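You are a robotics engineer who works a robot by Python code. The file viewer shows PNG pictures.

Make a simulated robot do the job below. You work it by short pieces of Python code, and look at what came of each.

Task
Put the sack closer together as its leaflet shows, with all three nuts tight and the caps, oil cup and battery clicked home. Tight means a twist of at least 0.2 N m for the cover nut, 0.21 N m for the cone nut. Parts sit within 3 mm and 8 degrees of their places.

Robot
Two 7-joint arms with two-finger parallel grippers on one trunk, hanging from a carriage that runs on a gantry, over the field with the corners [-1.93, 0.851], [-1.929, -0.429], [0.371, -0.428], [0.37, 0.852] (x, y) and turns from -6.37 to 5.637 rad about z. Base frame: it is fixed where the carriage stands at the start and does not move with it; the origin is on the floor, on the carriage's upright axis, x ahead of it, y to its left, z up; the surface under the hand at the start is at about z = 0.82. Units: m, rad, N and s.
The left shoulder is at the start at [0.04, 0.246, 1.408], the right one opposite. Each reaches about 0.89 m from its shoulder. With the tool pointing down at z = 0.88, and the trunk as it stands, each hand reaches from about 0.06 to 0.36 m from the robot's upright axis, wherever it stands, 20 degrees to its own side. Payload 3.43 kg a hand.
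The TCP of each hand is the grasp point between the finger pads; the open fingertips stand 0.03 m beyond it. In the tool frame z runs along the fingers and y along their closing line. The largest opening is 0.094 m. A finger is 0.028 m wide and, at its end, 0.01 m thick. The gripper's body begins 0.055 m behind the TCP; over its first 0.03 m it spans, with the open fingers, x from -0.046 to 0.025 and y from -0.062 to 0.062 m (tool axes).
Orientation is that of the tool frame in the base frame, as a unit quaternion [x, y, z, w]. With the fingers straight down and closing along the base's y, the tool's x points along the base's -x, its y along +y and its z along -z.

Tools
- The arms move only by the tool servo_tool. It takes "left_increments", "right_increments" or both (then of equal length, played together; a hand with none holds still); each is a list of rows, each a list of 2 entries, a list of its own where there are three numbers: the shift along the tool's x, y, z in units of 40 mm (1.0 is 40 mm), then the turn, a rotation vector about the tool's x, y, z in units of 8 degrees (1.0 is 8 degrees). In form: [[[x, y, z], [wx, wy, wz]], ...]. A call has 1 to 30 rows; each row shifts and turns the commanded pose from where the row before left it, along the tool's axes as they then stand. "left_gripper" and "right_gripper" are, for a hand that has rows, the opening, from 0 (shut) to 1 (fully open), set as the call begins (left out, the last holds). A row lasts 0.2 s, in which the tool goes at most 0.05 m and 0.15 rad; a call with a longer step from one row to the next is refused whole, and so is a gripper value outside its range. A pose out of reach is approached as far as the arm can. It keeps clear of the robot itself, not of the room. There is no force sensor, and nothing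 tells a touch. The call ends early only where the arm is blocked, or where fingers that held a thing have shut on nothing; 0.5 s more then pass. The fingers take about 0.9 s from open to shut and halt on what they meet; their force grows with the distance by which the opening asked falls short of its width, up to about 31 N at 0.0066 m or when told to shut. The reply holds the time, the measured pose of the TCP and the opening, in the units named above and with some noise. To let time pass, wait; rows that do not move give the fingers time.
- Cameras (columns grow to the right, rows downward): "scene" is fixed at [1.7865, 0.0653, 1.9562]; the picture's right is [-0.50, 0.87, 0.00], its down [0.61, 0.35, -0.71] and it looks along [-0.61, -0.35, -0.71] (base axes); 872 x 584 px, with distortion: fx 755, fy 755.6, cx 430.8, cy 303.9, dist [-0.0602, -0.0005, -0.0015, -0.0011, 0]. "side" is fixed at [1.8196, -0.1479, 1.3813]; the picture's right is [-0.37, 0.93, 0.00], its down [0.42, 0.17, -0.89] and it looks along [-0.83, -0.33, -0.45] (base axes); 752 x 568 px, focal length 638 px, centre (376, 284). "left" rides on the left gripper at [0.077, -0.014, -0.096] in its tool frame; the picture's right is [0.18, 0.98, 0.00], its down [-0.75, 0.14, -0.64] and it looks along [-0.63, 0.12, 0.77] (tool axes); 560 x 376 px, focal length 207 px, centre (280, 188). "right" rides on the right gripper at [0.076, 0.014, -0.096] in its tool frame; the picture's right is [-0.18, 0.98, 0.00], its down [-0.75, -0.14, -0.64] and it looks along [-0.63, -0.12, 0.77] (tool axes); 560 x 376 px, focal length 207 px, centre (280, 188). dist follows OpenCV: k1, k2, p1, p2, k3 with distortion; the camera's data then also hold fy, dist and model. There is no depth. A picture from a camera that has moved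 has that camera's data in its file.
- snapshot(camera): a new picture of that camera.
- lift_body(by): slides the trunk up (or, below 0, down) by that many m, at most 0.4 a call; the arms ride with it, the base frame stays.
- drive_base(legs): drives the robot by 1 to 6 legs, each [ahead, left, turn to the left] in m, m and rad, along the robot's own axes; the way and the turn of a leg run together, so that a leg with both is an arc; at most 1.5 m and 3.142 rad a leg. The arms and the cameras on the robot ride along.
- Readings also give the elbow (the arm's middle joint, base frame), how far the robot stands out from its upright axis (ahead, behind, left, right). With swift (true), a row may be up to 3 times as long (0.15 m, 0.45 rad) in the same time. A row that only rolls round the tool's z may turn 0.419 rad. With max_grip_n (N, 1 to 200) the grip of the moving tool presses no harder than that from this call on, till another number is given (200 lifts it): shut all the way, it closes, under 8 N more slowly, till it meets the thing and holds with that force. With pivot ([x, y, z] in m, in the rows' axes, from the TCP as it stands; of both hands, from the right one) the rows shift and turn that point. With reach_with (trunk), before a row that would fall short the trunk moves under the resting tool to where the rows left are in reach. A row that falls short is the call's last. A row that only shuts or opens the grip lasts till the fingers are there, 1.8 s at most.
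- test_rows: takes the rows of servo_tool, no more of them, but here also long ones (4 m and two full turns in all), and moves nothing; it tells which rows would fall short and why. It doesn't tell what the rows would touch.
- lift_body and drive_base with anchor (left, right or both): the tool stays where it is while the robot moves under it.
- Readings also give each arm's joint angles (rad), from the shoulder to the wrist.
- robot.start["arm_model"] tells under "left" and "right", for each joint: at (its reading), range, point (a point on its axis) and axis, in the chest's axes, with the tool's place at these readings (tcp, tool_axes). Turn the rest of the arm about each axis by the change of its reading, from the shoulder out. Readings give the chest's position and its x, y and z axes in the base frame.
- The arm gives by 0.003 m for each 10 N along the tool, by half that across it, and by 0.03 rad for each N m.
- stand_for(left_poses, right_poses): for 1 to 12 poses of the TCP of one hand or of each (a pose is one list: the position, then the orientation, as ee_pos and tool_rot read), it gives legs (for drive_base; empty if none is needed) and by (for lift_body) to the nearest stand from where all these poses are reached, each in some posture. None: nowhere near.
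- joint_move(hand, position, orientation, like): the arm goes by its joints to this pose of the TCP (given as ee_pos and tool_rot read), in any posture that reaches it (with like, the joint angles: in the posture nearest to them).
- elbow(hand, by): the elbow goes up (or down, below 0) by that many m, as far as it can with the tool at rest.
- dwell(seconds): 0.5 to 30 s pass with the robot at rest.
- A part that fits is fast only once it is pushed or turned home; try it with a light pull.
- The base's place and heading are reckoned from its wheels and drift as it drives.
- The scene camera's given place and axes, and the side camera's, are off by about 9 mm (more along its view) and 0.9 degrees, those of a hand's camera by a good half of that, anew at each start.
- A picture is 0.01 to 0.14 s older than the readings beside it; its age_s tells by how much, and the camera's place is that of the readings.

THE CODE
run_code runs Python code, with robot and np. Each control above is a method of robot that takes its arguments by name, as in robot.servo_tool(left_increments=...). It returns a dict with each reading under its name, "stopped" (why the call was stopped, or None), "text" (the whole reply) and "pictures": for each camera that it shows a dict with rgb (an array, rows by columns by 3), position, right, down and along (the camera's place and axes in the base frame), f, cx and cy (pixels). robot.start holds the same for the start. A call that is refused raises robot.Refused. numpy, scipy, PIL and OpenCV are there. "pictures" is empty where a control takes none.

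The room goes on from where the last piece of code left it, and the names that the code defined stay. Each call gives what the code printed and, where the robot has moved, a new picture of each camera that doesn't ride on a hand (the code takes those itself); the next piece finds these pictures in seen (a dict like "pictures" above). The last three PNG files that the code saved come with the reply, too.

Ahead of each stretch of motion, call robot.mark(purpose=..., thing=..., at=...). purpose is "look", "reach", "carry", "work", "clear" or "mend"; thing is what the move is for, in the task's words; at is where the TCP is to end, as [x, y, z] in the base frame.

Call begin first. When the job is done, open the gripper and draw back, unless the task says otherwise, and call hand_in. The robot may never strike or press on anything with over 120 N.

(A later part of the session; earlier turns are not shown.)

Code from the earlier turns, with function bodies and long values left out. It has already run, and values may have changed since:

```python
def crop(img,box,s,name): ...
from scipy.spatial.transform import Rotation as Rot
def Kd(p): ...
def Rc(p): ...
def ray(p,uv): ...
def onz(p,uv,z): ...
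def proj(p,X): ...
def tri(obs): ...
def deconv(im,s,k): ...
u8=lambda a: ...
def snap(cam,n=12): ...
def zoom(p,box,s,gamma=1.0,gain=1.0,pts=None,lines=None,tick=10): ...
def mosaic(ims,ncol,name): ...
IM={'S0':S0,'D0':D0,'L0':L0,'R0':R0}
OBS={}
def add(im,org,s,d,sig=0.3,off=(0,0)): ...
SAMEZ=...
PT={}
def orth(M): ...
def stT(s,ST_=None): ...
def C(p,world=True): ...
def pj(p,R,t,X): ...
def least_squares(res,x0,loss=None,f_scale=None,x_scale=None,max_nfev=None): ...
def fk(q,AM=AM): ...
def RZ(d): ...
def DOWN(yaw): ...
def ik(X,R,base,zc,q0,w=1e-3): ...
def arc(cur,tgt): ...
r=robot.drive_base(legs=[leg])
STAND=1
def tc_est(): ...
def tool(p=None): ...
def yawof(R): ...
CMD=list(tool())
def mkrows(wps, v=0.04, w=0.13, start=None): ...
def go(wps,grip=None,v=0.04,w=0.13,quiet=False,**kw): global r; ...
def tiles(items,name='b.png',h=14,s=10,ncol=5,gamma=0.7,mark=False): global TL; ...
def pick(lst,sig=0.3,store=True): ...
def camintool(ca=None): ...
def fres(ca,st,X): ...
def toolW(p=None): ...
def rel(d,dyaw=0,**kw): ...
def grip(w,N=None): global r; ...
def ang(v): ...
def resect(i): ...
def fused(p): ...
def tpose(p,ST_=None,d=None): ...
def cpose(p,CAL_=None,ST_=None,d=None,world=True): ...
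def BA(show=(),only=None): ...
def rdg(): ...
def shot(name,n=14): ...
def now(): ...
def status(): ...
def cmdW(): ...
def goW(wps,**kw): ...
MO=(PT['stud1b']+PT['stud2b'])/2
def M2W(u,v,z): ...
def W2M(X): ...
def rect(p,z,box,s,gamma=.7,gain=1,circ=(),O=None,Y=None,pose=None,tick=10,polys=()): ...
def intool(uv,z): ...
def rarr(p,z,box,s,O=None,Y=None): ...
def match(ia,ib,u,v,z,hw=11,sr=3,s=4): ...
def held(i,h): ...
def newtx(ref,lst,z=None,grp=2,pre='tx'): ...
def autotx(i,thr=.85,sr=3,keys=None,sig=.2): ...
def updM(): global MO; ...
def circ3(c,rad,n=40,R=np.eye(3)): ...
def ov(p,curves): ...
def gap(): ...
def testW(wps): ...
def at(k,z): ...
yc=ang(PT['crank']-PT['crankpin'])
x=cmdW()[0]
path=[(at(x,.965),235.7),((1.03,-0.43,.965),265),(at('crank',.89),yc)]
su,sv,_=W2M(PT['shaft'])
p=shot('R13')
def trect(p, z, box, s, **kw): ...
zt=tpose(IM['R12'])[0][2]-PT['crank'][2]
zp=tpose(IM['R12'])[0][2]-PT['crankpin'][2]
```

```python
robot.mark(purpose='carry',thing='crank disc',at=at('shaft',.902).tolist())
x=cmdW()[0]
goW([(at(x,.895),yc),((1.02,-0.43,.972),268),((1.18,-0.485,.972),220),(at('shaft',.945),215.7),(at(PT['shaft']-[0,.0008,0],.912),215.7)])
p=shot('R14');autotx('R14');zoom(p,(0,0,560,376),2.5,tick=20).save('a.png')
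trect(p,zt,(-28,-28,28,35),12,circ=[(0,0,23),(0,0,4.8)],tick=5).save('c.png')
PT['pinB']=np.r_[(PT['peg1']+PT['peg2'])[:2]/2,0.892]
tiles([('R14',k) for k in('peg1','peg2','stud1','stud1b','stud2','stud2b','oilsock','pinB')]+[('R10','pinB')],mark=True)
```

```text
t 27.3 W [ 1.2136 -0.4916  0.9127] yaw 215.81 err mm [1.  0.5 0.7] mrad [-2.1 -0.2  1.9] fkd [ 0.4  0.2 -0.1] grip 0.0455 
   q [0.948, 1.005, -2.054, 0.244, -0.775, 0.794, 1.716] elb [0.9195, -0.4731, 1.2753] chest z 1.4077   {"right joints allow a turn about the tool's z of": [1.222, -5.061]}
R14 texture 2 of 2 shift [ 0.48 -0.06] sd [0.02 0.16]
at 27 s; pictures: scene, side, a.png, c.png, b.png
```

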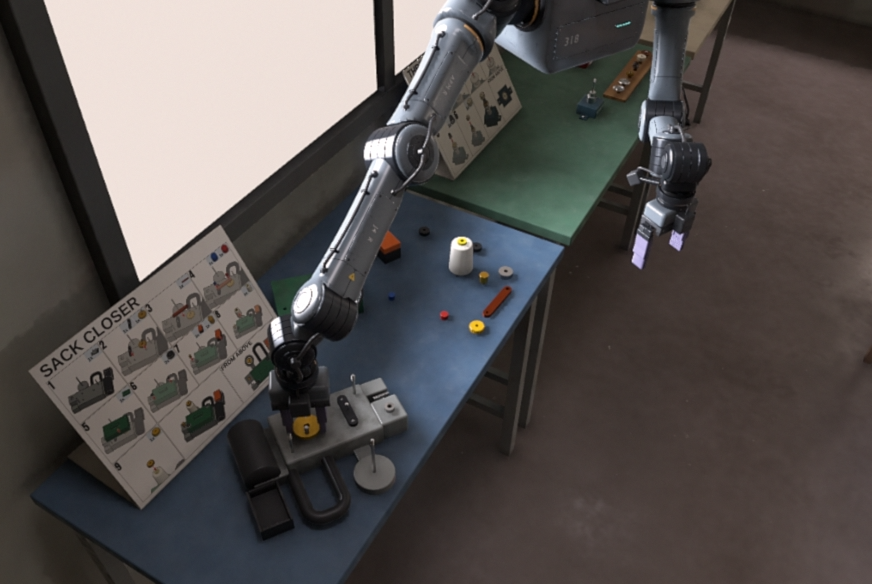

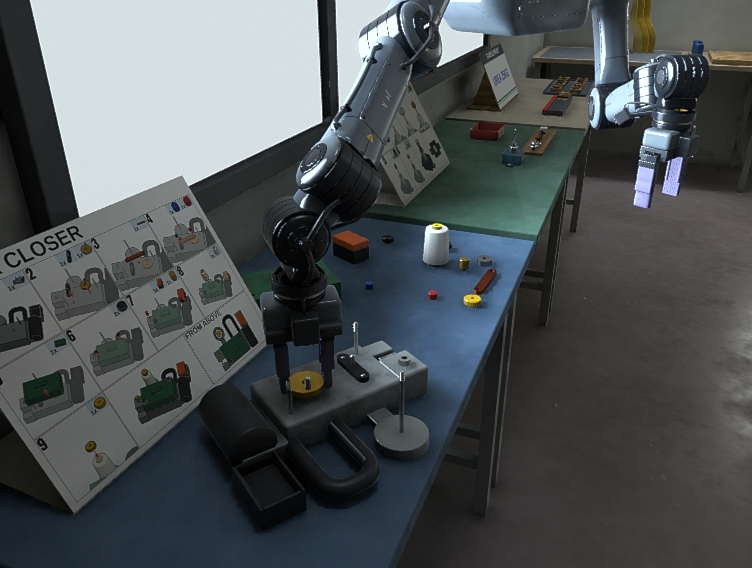

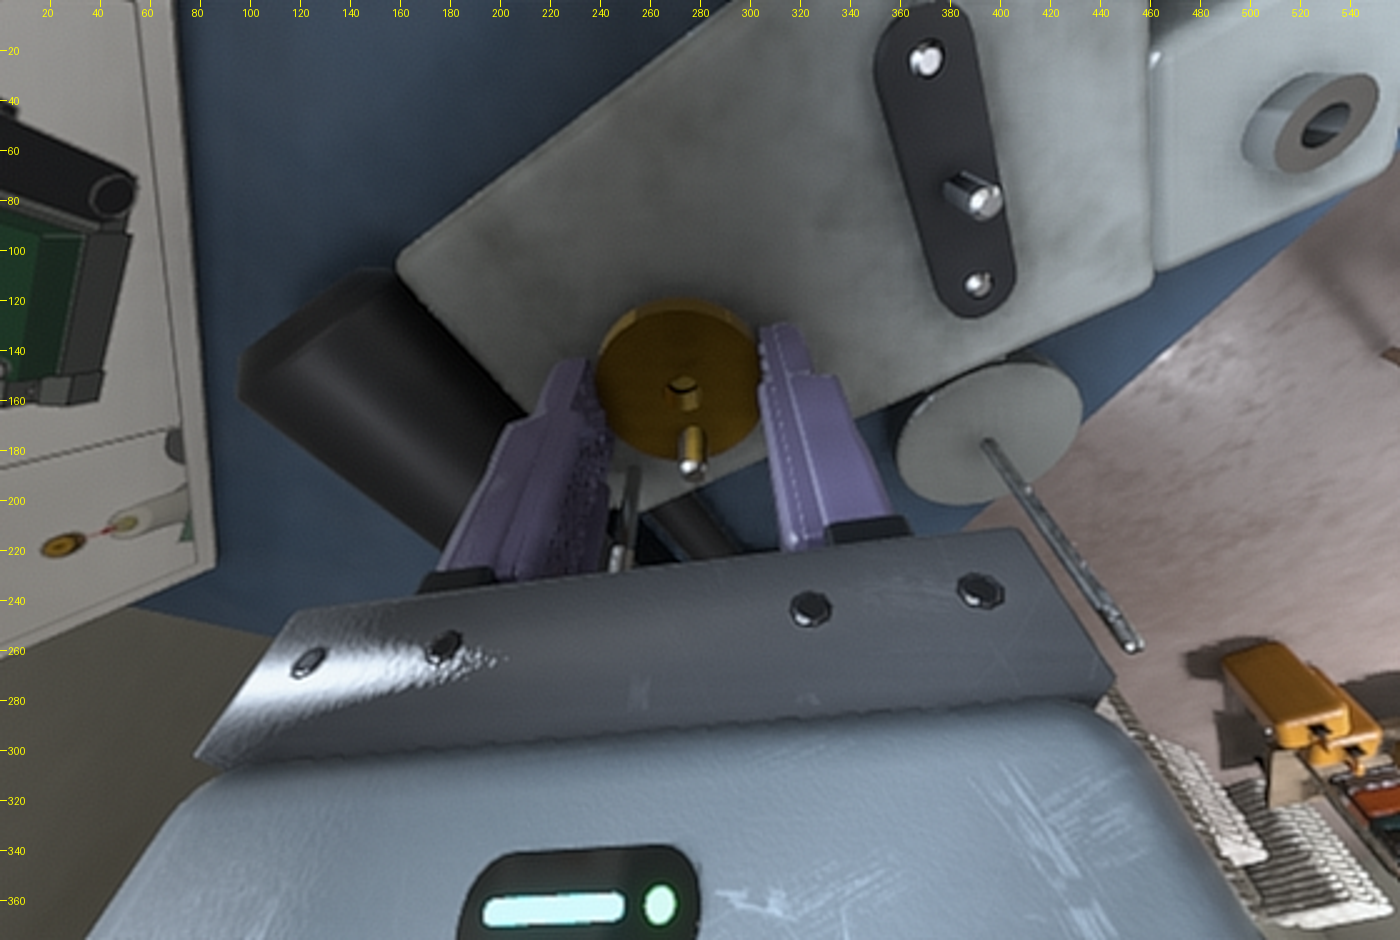

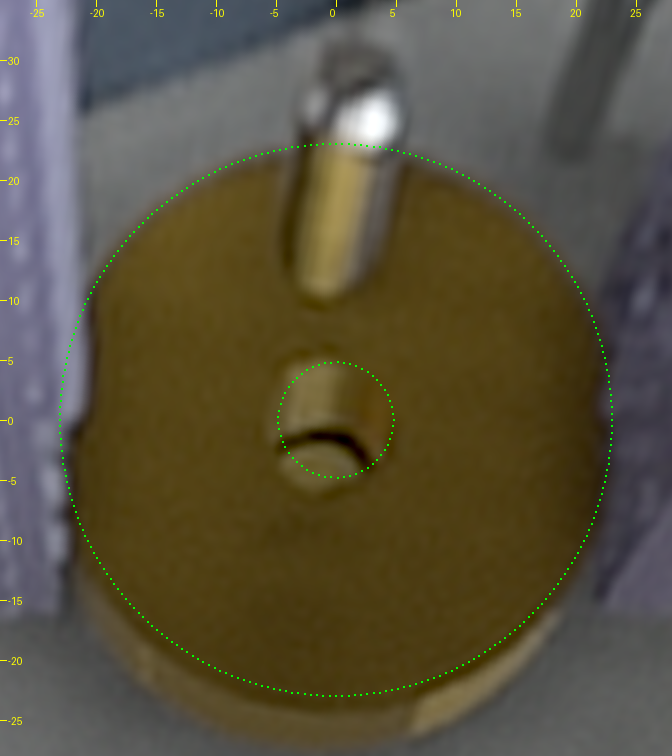

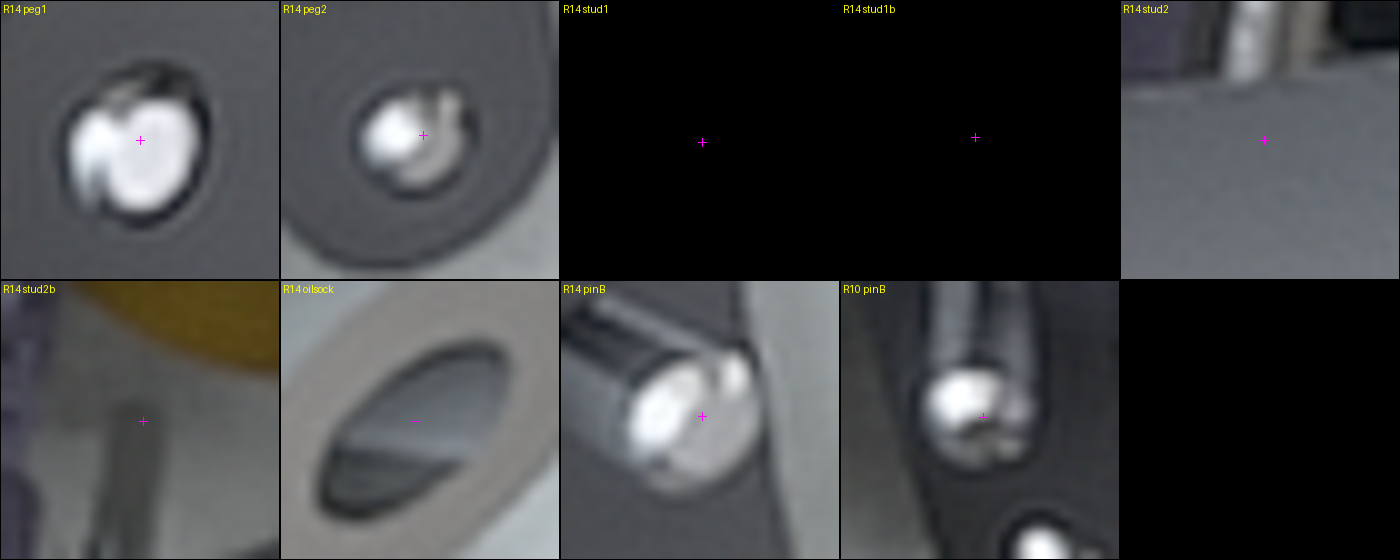

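```python
pick([(152,154,.5),(428,145,.6),(136,425,.5),(414,430,.25),(708,432,.5),(978,437,.5)])
newtx('R10',[(-15,-15),(-12,10),(10,10),(10,34),(-12,34),(20,-25),(48,-25),(68,-30)])
for i in('R14','R9','R7','R6'): autotx(i,thr=.75)
tiles([('R14','spin'),('R14','spinb')],mark=True)
BA(['pinB','shaft','spin'],only=['R14','R10']);updM()
hC=np.array([0.0004,0.0001,zt+.006])
print(W2M(held('R14',hC)),W2M(PT['shaft']),W2M(PT['pinB']),W2M(PT['peg1']),W2M(PT['peg2']))
p=IM['R14'];zoom(p,(252,137,292,177),20,.6,lines=ov(p,[circ3(PT['shaft'],.0036),(circ3(held('R14',hC-[0,0,.006]),.0048),1)])).save('a.png')
```

```text
R14 texture 4 of 4 shift [ 0.5  -0.14] sd [0.07 0.14]
R9 texture 10 of 10 shift [-0.05  0.01] sd [0.1  0.05]
R7 texture 11 of 11 shift [-0.    0.01] sd [0.13 0.09]
R6 texture 3 of 3 shift [0.12 0.04] sd [0.13 0.04]
chi2 194.3 dof 378
right [ 3.46  2.56  1.59  5.86  8.26 -6.73] sd [0.2 0.5 0.7 1.6 1.3 1.2] stands {1: [-2.7, 1.8, 0.1]}
R10 rms 0.14 d [ 0.  -0.6 -0.4 -0.3  0.3  0.7] []
R14 rms 0.26 d [-0.2  0.3 -0.4 -0.  -0.3  1.6] []
pinB [ 1.1411 -0.4554  0.8942] [1.7 1.9 1.1]
shaft [ 1.2127 -0.4915  0.8762] [1.9 2.  0.9]
spin [ 1.2067 -0.3583  0.9315] [1.8 2.  1. ]
[35.2341  8.3487 12.4575] [34.8127  8.2591  7.835 ] [-44.7209  -2.3613  25.8021] [-45.1647 -28.5051   7.3614] [-45.3026  24.5467   7.3518]
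at 27 s; pictures: b.png, a.png
```

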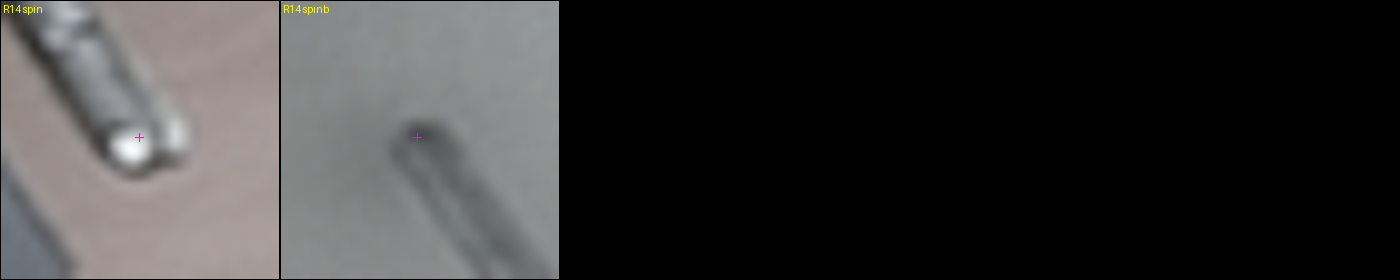

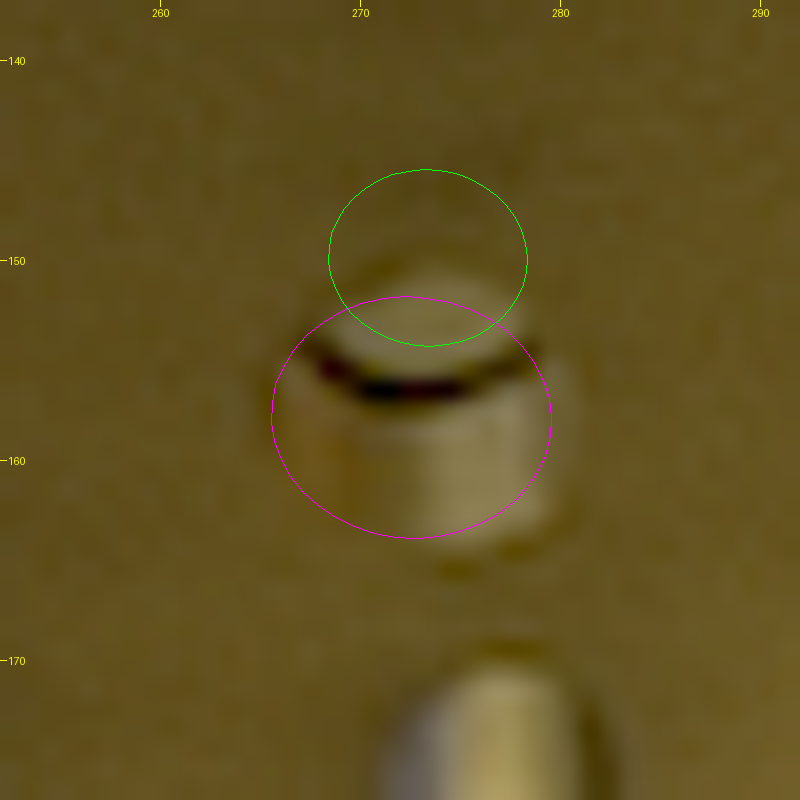

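```python
pick([(149,149,.5),(421,143,.5)])
def lift(by,**kw):
    global r
    z0=r['chest position'][2];r=robot.lift_body(by=by,**kw)
    if 'anchor' not in kw: CMD[0]=CMD[0]+[0,0,r['chest position'][2]-z0]
    status()
lift(-0.012)
p=shot('R15');autotx('R15',thr=.75);BA(only=['R15']);updM();print(W2M(held('R15',hC)),W2M(PT['shaft']))
D=snap('side',6);D['stand']=0
mosaic([trect(p,zt,(-28,-28,28,35),12,circ=[(0,0,23),(0,0,4.8)],tick=5),zoom(D,(270,355,340,420),11,.6,lines=ov(D,[circ3(at('shaft',MO[2]),.023)]))],2,'a.png')
```

```text
t 28.1 W [ 1.2141 -0.4922  0.9024] yaw 215.74 err mm [ 1.4 -0.   1.1] mrad [-2.4  0.9  0.5] fkd [-0.2  1.   0.9] grip 0.0455 
   q [0.953, 1.007, -2.051, 0.248, -0.785, 0.791, 1.707] elb [0.9174, -0.4712, 1.2662] chest z 1.397   {}
R15 texture 4 of 4 shift [0.75 0.08] sd [0.03 0.1 ]
chi2 199.8 dof 390
right [ 3.48  2.65  1.6   6.6   8.12 -6.69] sd [0.2 0.5 0.7 1.5 1.3 1.2] stands {1: [-2.7, 1.9, -0.4]}
R15 rms 0.08 d [-0.5  0.3 -0.1  0.1  0.1 -0.8] []
[35.4722  7.9008  2.6311] [34.8438  8.2414  7.8528]
at 28 s; pictures: scene, side, a.png
```

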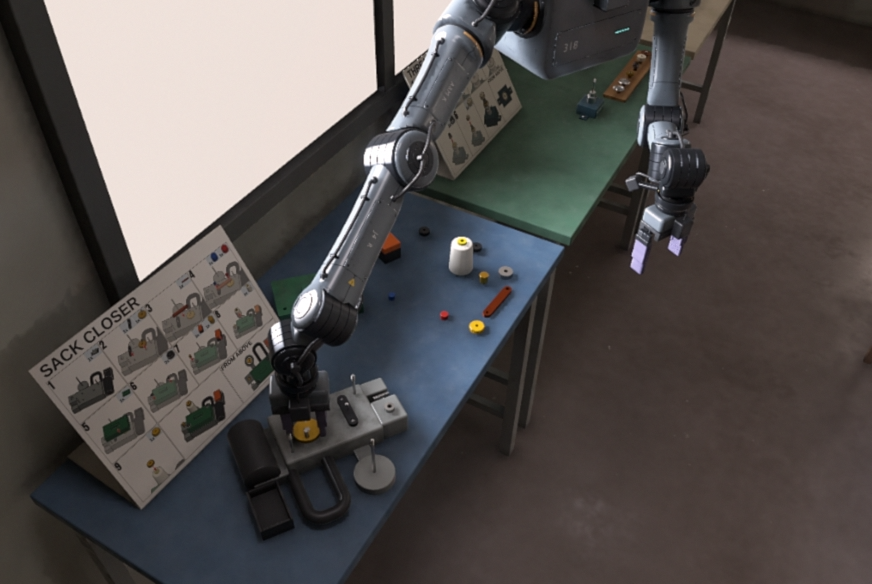

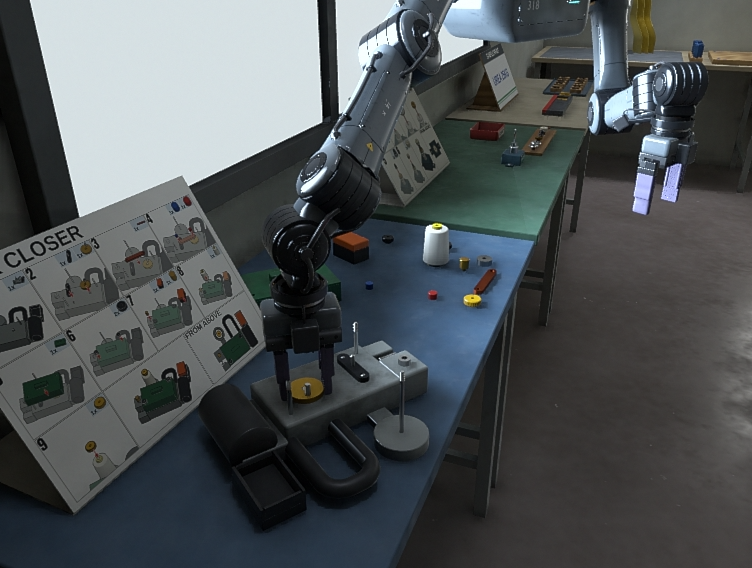

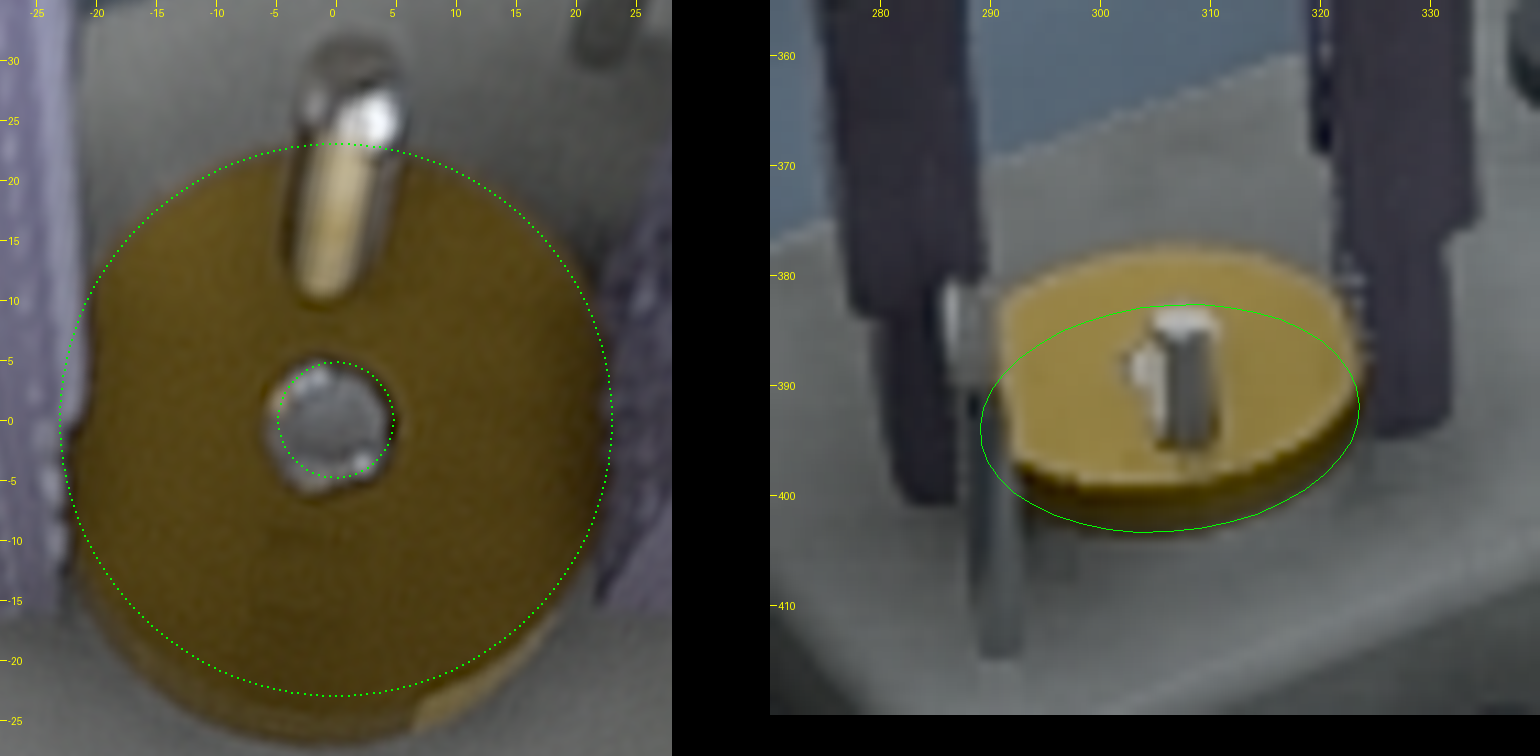

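```python
robot.mark(purpose='clear',thing='crank disc',at=(CMD[0]+[0,0,.06]).tolist())
grip(0.06)
p=shot('R16');autotx('R16',thr=.75)
yr=ang(PT['rodS']-PT['rodB']);cr=(PT['rodS']+PT['rodB'])/2;print(yr,cr)
x=cmdW()[0]
path=[(at(x,.965),215.7),((1.08,-0.44,.98),250),((0.76,-0.37,.96),345),(at(cr,.89),yr)]
testW(path+[(at(cr,.852),yr),((0.76,-0.37,.97),345),((0.95,-.42,1.02),260),((1.18,-.47,1.0),162.5),((1.18,-.47,.91),162.5)])
robot.mark(purpose='reach',thing='connecting rod',at=at(cr,.852).tolist())
goW(path,v=0.045,w=0.14)
p=shot('R17');zoom(p,(0,0,560,376),2.5,tick=20).save('a.png')
S1=snap('scene',10);D1=snap('side',10);S1['stand']=D1['stand']=0;IM['S1']=S1;IM['D1']=D1
PT['pinC']=M2W(38.8,23.1,PT['pinB'][2])
tiles([('R17',k) for k in('rodS','rodB','oil','grey','ynut','cone','nut2')]+[(i,'pinC') for i in('R16','S1','D1')]+[(i,'pinB') for i in('R16','S1','D1')]+[('R16','peg2'),('R16','spinb')],mark=True)
```

```text
t 28.9 W [ 1.2135 -0.4926  0.9004] yaw 215.71 err mm [ 0.9 -0.2 -0.9] mrad [-1.   0.5  0.5] fkd [ 1.3 -0.5  1.8] grip 0.0602 
   q [0.948, 1.004, -2.063, 0.244, -0.77, 0.799, 1.723] elb [0.9175, -0.4727, 1.2641] chest z 1.3969   {"right joints allow a turn about the tool's z of": [1.222, -5.061]}
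R16 texture 4 of 4 shift [ 0.37 -0.35] sd [0.08 0.11]
355.6671185736132 [ 0.7073 -0.3642  0.8277]
every row is in reach
t 33.6 W [ 0.7069 -0.3642  0.89  ] yaw 355.78 err mm [-0.4  0.   0. ] mrad [ 1.6 -3.8  1.9] fkd [ 1.9 -0.9  0.7] grip 0.0602 
   q [0.909, 1.168, -1.89, 2.241, -0.888, -0.747, 0.436] elb [0.9294, -0.5184, 1.2864] chest z 1.3967   {"right joints allow a turn about the tool's z of": [2.618, -3.491]}
at 34 s; pictures: scene, side, a.png, b.png
```

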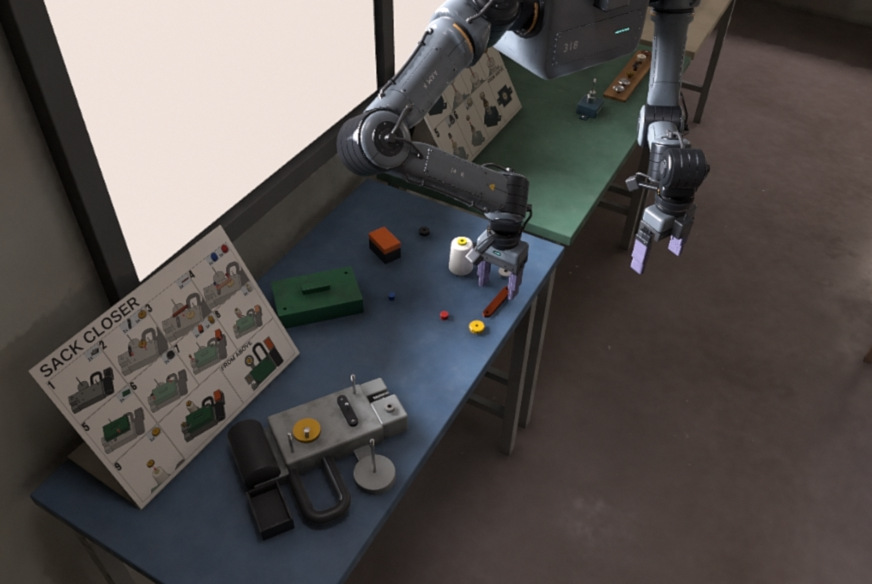

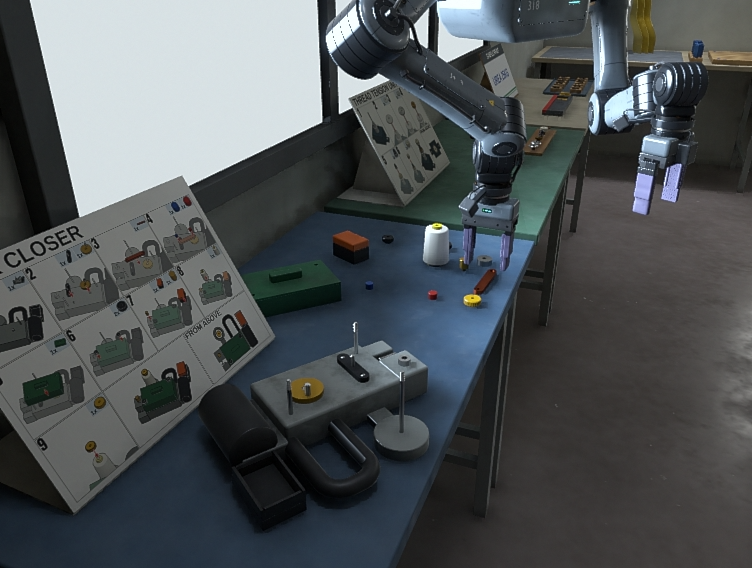

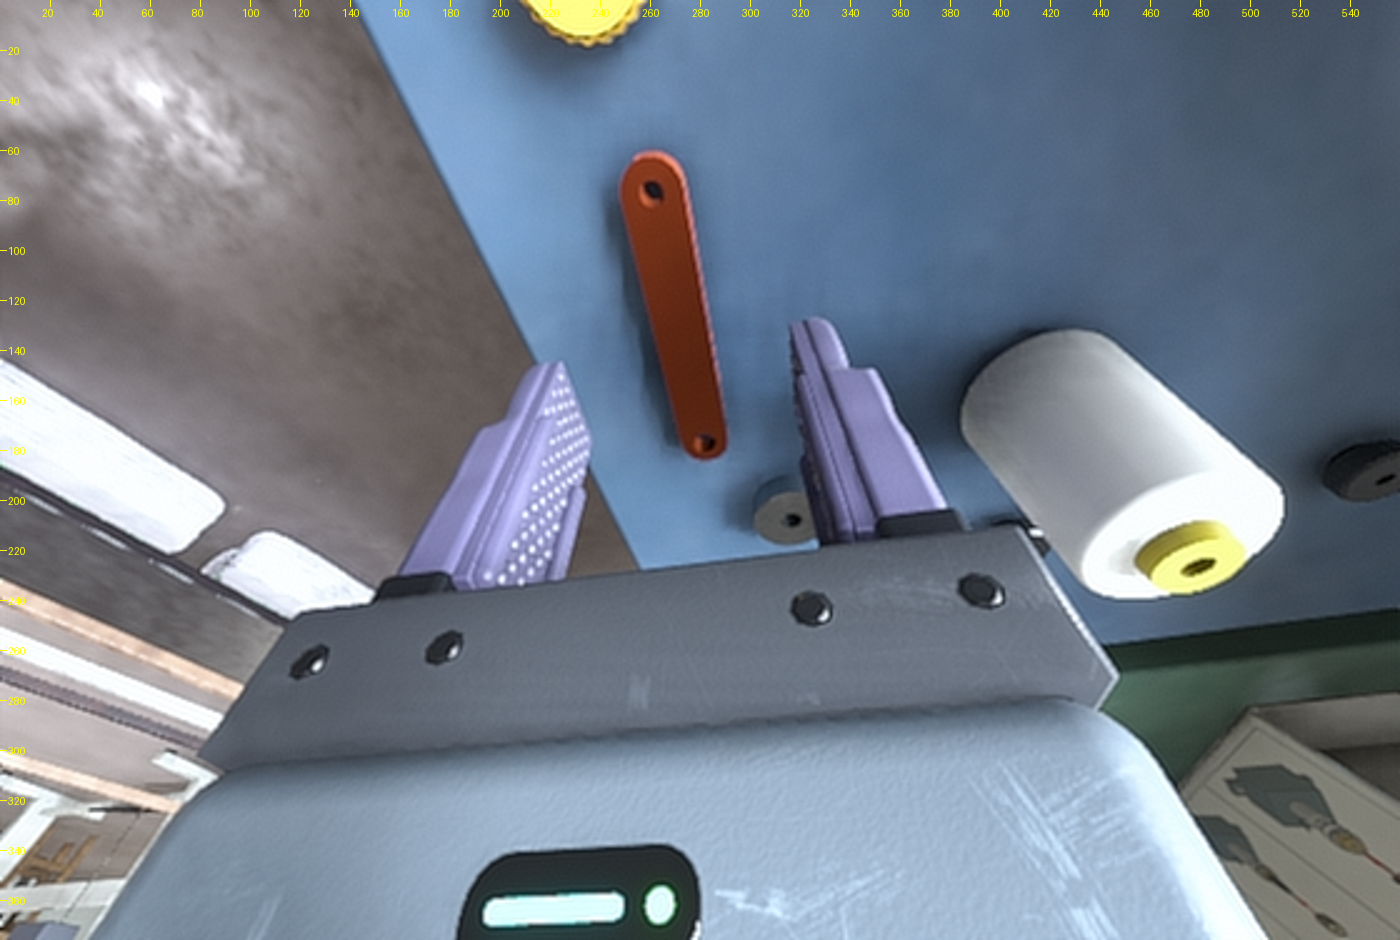

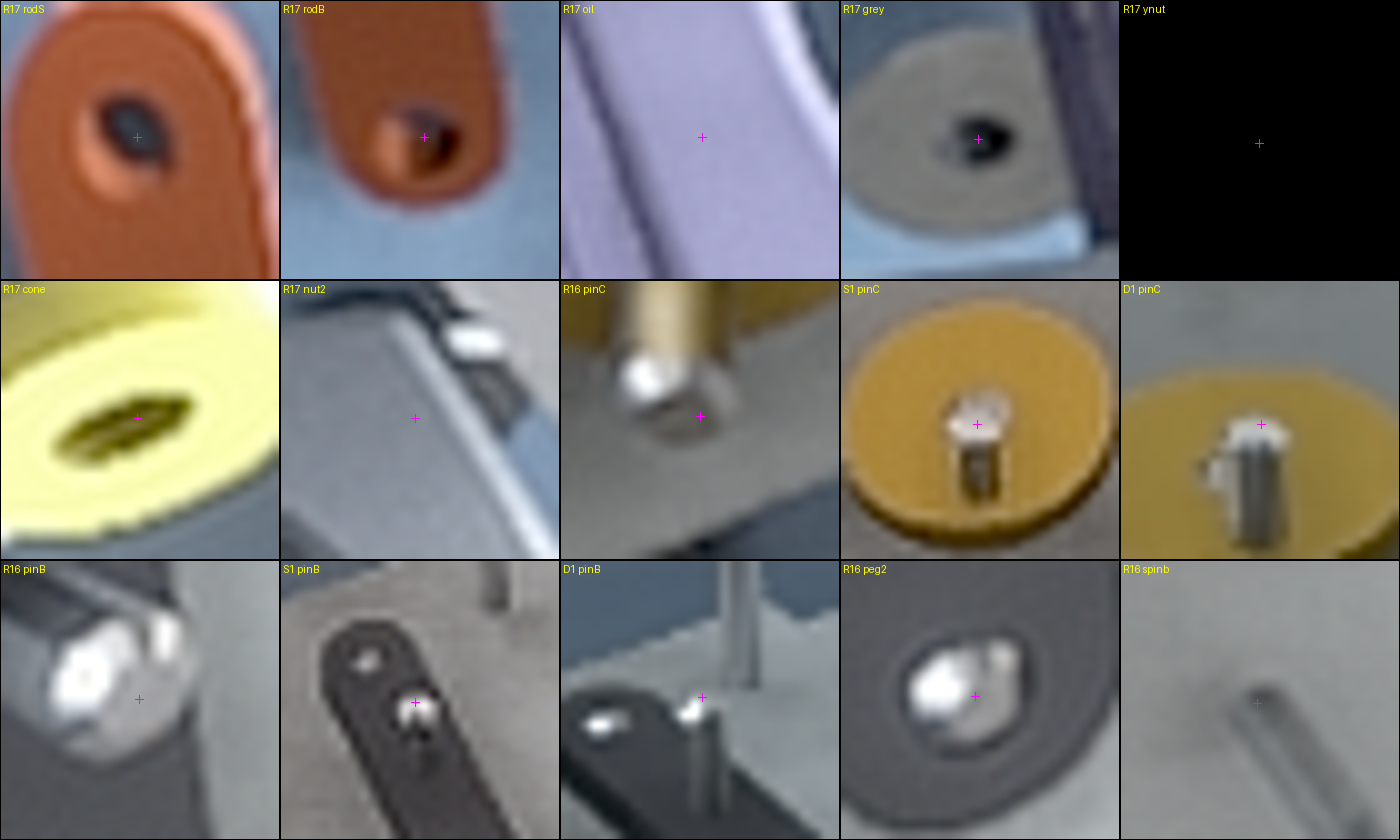

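```python
pick([(125,146,.25),(418,143,.25),(973,141,.3),(124,430,.25),(683,415,.5),(977,424,.3),(1257,433,.3),(135,702,.5),(417,707,.4),(703,706,.5),(982,705,.6),(1259,707,.5)])
for i in('S0','D0','L0'):
    for k in('rodS','rodB'): OBS[(i,k)]=(OBS[(i,k)][0],.7)
SAMEZ.append(['pinB','pinC'])
BA(['rodS','rodB','pinB','pinC','cone','tabc'],only=['R16','R17','S1','D1']);updM()
print(W2M(PT['pinB']),W2M(PT['pinC']),np.linalg.norm(PT['pinB']-PT['pinC']),np.linalg.norm(PT['rodS']-PT['rodB']))
yr=ang(PT['rodS']-PT['rodB']);cr=(PT['rodS']+PT['rodB'])/2;print(yr,cr)
goW([(at(cr,.8525),yr)],grip=0.04,v=0.025)
p=shot('R18');zr=tpose(p)[0][2]-cr[2];print(zr)
mosaic([trect(p,zr,(-14,-57,14,-29),22,circ=[(0,-43.5,3.6)],tick=2),trect(p,zr,(-14,29,14,57),22,circ=[(0,43.5,4.5)],tick=2)],2,'a.png')
tiles([('R18',k) for k in('rodS','rodB')],mark=True,h=18)
```

```text
chi2 211.3 dof 421
right [ 3.59  2.57  1.48  6.05  7.48 -6.38] sd [0.2 0.5 0.6 1.5 1.2 1.1] stands {1: [-2.6, 1.3, 0.3]}
R16 rms 0.21 d [ 0.1  0.4 -0.5 -0.3 -0.3  0.7] []
R17 rms 0.04 d [ 0.1 -0.3 -0.1  0.   0.   0.2] []
S1 rms 0.24 d [0.] []
D1 rms 0.21 d [0.] []
rodS [ 0.7507 -0.3672  0.8279] [1.4 1.1 1. ]
rodB [ 0.6638 -0.3609  0.8279] [1.3 0.9 1. ]
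pinB [ 1.1414 -0.4555  0.8935] [1.6 1.8 0.9]
pinC [ 1.2249 -0.4824  0.8935] [1.7 2.  0.9]
cone [ 0.6523 -0.4824  0.9045] [2.  1.2 1.2]
tabc [ 0.4591 -0.3088  0.8206] [1.  0.7 0.9]
[-44.785   -1.8565  25.0097] [39.3936 22.9829 25.0032] 0.0877668437134198 0.08717671386122035
355.8016135151738 [ 0.7072 -0.364   0.8279]
t 34.7 W [ 0.7072 -0.3647  0.8522] yaw 355.78 err mm [-0.  -0.6 -0.3] mrad [ 2.1 -0.7 -0.3] fkd [ 1.5 -1.1  1.3] grip 0.0424 
   q [0.84, 1.122, -1.906, 2.129, -0.752, -0.744, 0.323] elb [0.9224, -0.5149, 1.2715] chest z 1.3967   {"right joints allow a turn about the tool's z of": [2.793, -3.491]}
0.024335432563255766
at 35 s; pictures: scene, side, a.png, b.png
```

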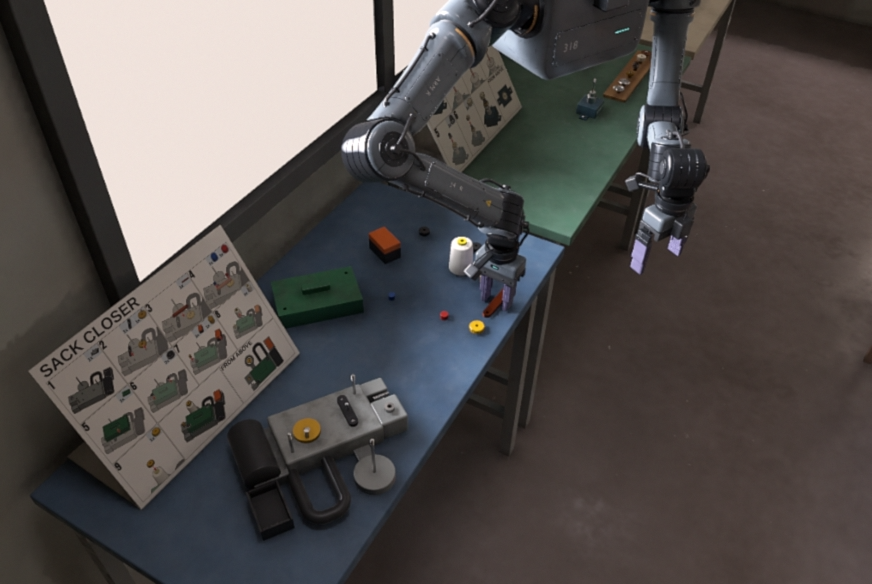

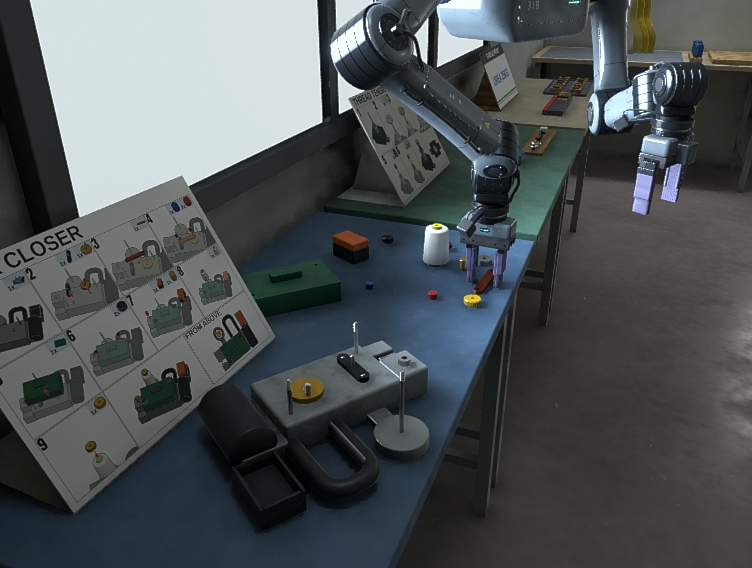

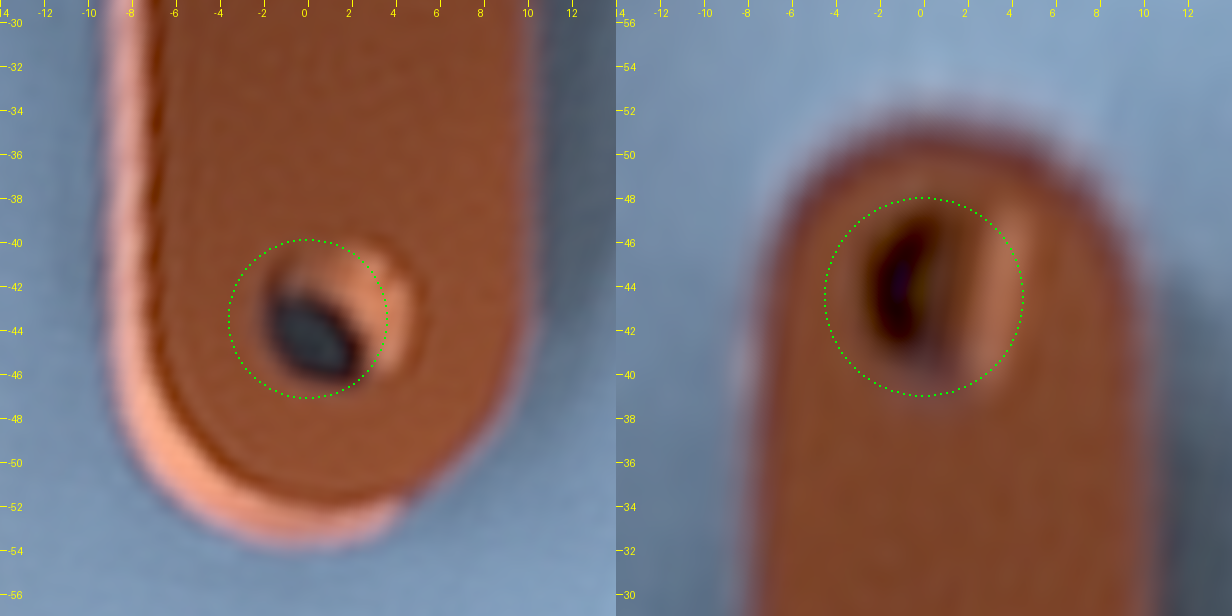

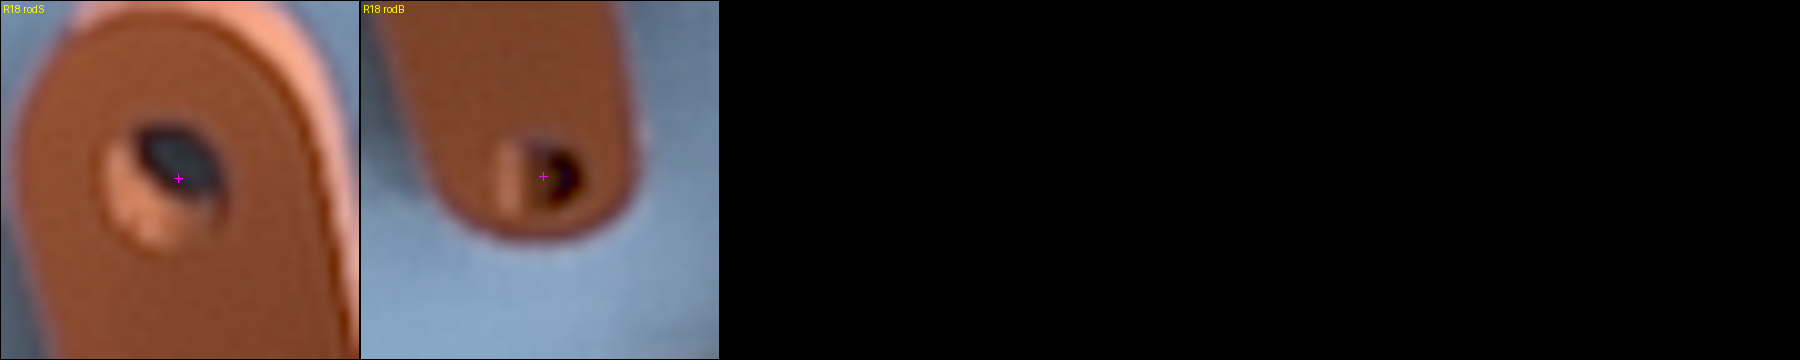

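```python
pick([(166,186,.25),(539,177,.3)])
BA(['rodS','rodB'],only=['R18']);updM();print(np.linalg.norm(PT['rodS']-PT['rodB']))
zr=tpose(IM['R18'])[0][2]-PT['rodS'][2];print(zr)
grip(0,20)
p=shot('R19');im1=trect(p,zr,(-14,-57,14,57),11,circ=[(0,-43.5,3.6),(0,43.5,4.2)],tick=5)
cm=(PT['pinB']+PT['pinC'])/2;ym=ang(PT['pinB']-PT['pinC']);print(cm,ym)
robot.mark(purpose='carry',thing='connecting rod',at=at(cm,.909).tolist())
x=cmdW()[0]
goW([(at(x,.90),yr),((0.77,-0.37,.97),335),((0.97,-.42,1.02),255),(at(cm,1.0),ym)],v=0.045,w=0.145)
p=shot('R20');autotx('R20',thr=.75);zoom(p,(0,0,560,376),2.5,tick=20).save('a.png')
mosaic([im1,trect(p,zr,(-14,-57,14,57),11,circ=[(0,-43.5,3.6),(0,43.5,4.2)],tick=5)],2,'c.png')
tiles([('R20',k) for k in('peg1','peg2','stud1','stud1b','stud2','stud2b','oilsock','pinB','pinC','shaft','spin','spinb')],mark=True)
```

```text
chi2 213.2 dof 425
right [ 3.61  2.55  1.47  5.9   7.33 -6.24] sd [0.2 0.5 0.6 1.4 1.2 1.1] stands {1: [-2.5, 1.0, 0.5]}
R18 rms 0.08 d [ 0.1 -0.4  0.  -0.1  0.1 -0.7] []
rodS [ 0.7507 -0.3671  0.8279] [1.4 1.1 1. ]
rodB [ 0.6639 -0.3609  0.8279] [1.3 0.9 1. ]
0.08708778364338045
0.024340996585294983
t 35.9 W [ 0.7076 -0.365   0.8521] yaw 355.81 err mm [ 0.3 -0.8 -0.4] mrad [ 1.4  0.3 -0.1] fkd [1.7 0.7 1.7] grip 0.0175 
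   q [0.841, 1.122, -1.904, 2.128, -0.754, -0.742, 0.323] elb [0.9207, -0.5095, 1.2745] chest z 1.3967   {"right joints allow a turn about the tool's z of": [2.793, -3.491]}
[ 1.1832 -0.469   0.8935] 162.14173441491553
t 41.6 W [ 1.1845 -0.47    0.9997] yaw 162.30 err mm [ 1.3 -0.9 -0.3] mrad [1.1 3.9 2.7] fkd [1.4 0.6 1.3] grip 0.0174 
   q [1.152, 1.408, -1.573, 0.899, -1.199, 0.204, 2.498] elb [0.9345, -0.5648, 1.3593] chest z 1.3965   {"right joints allow a turn about the tool's z of": [0.524, -5.585]}
R20 texture 2 of 2 shift [ 0.29 -1.1 ] sd [0.12 0.05]
at 42 s; pictures: scene, side, a.png, c.png, b.png
```

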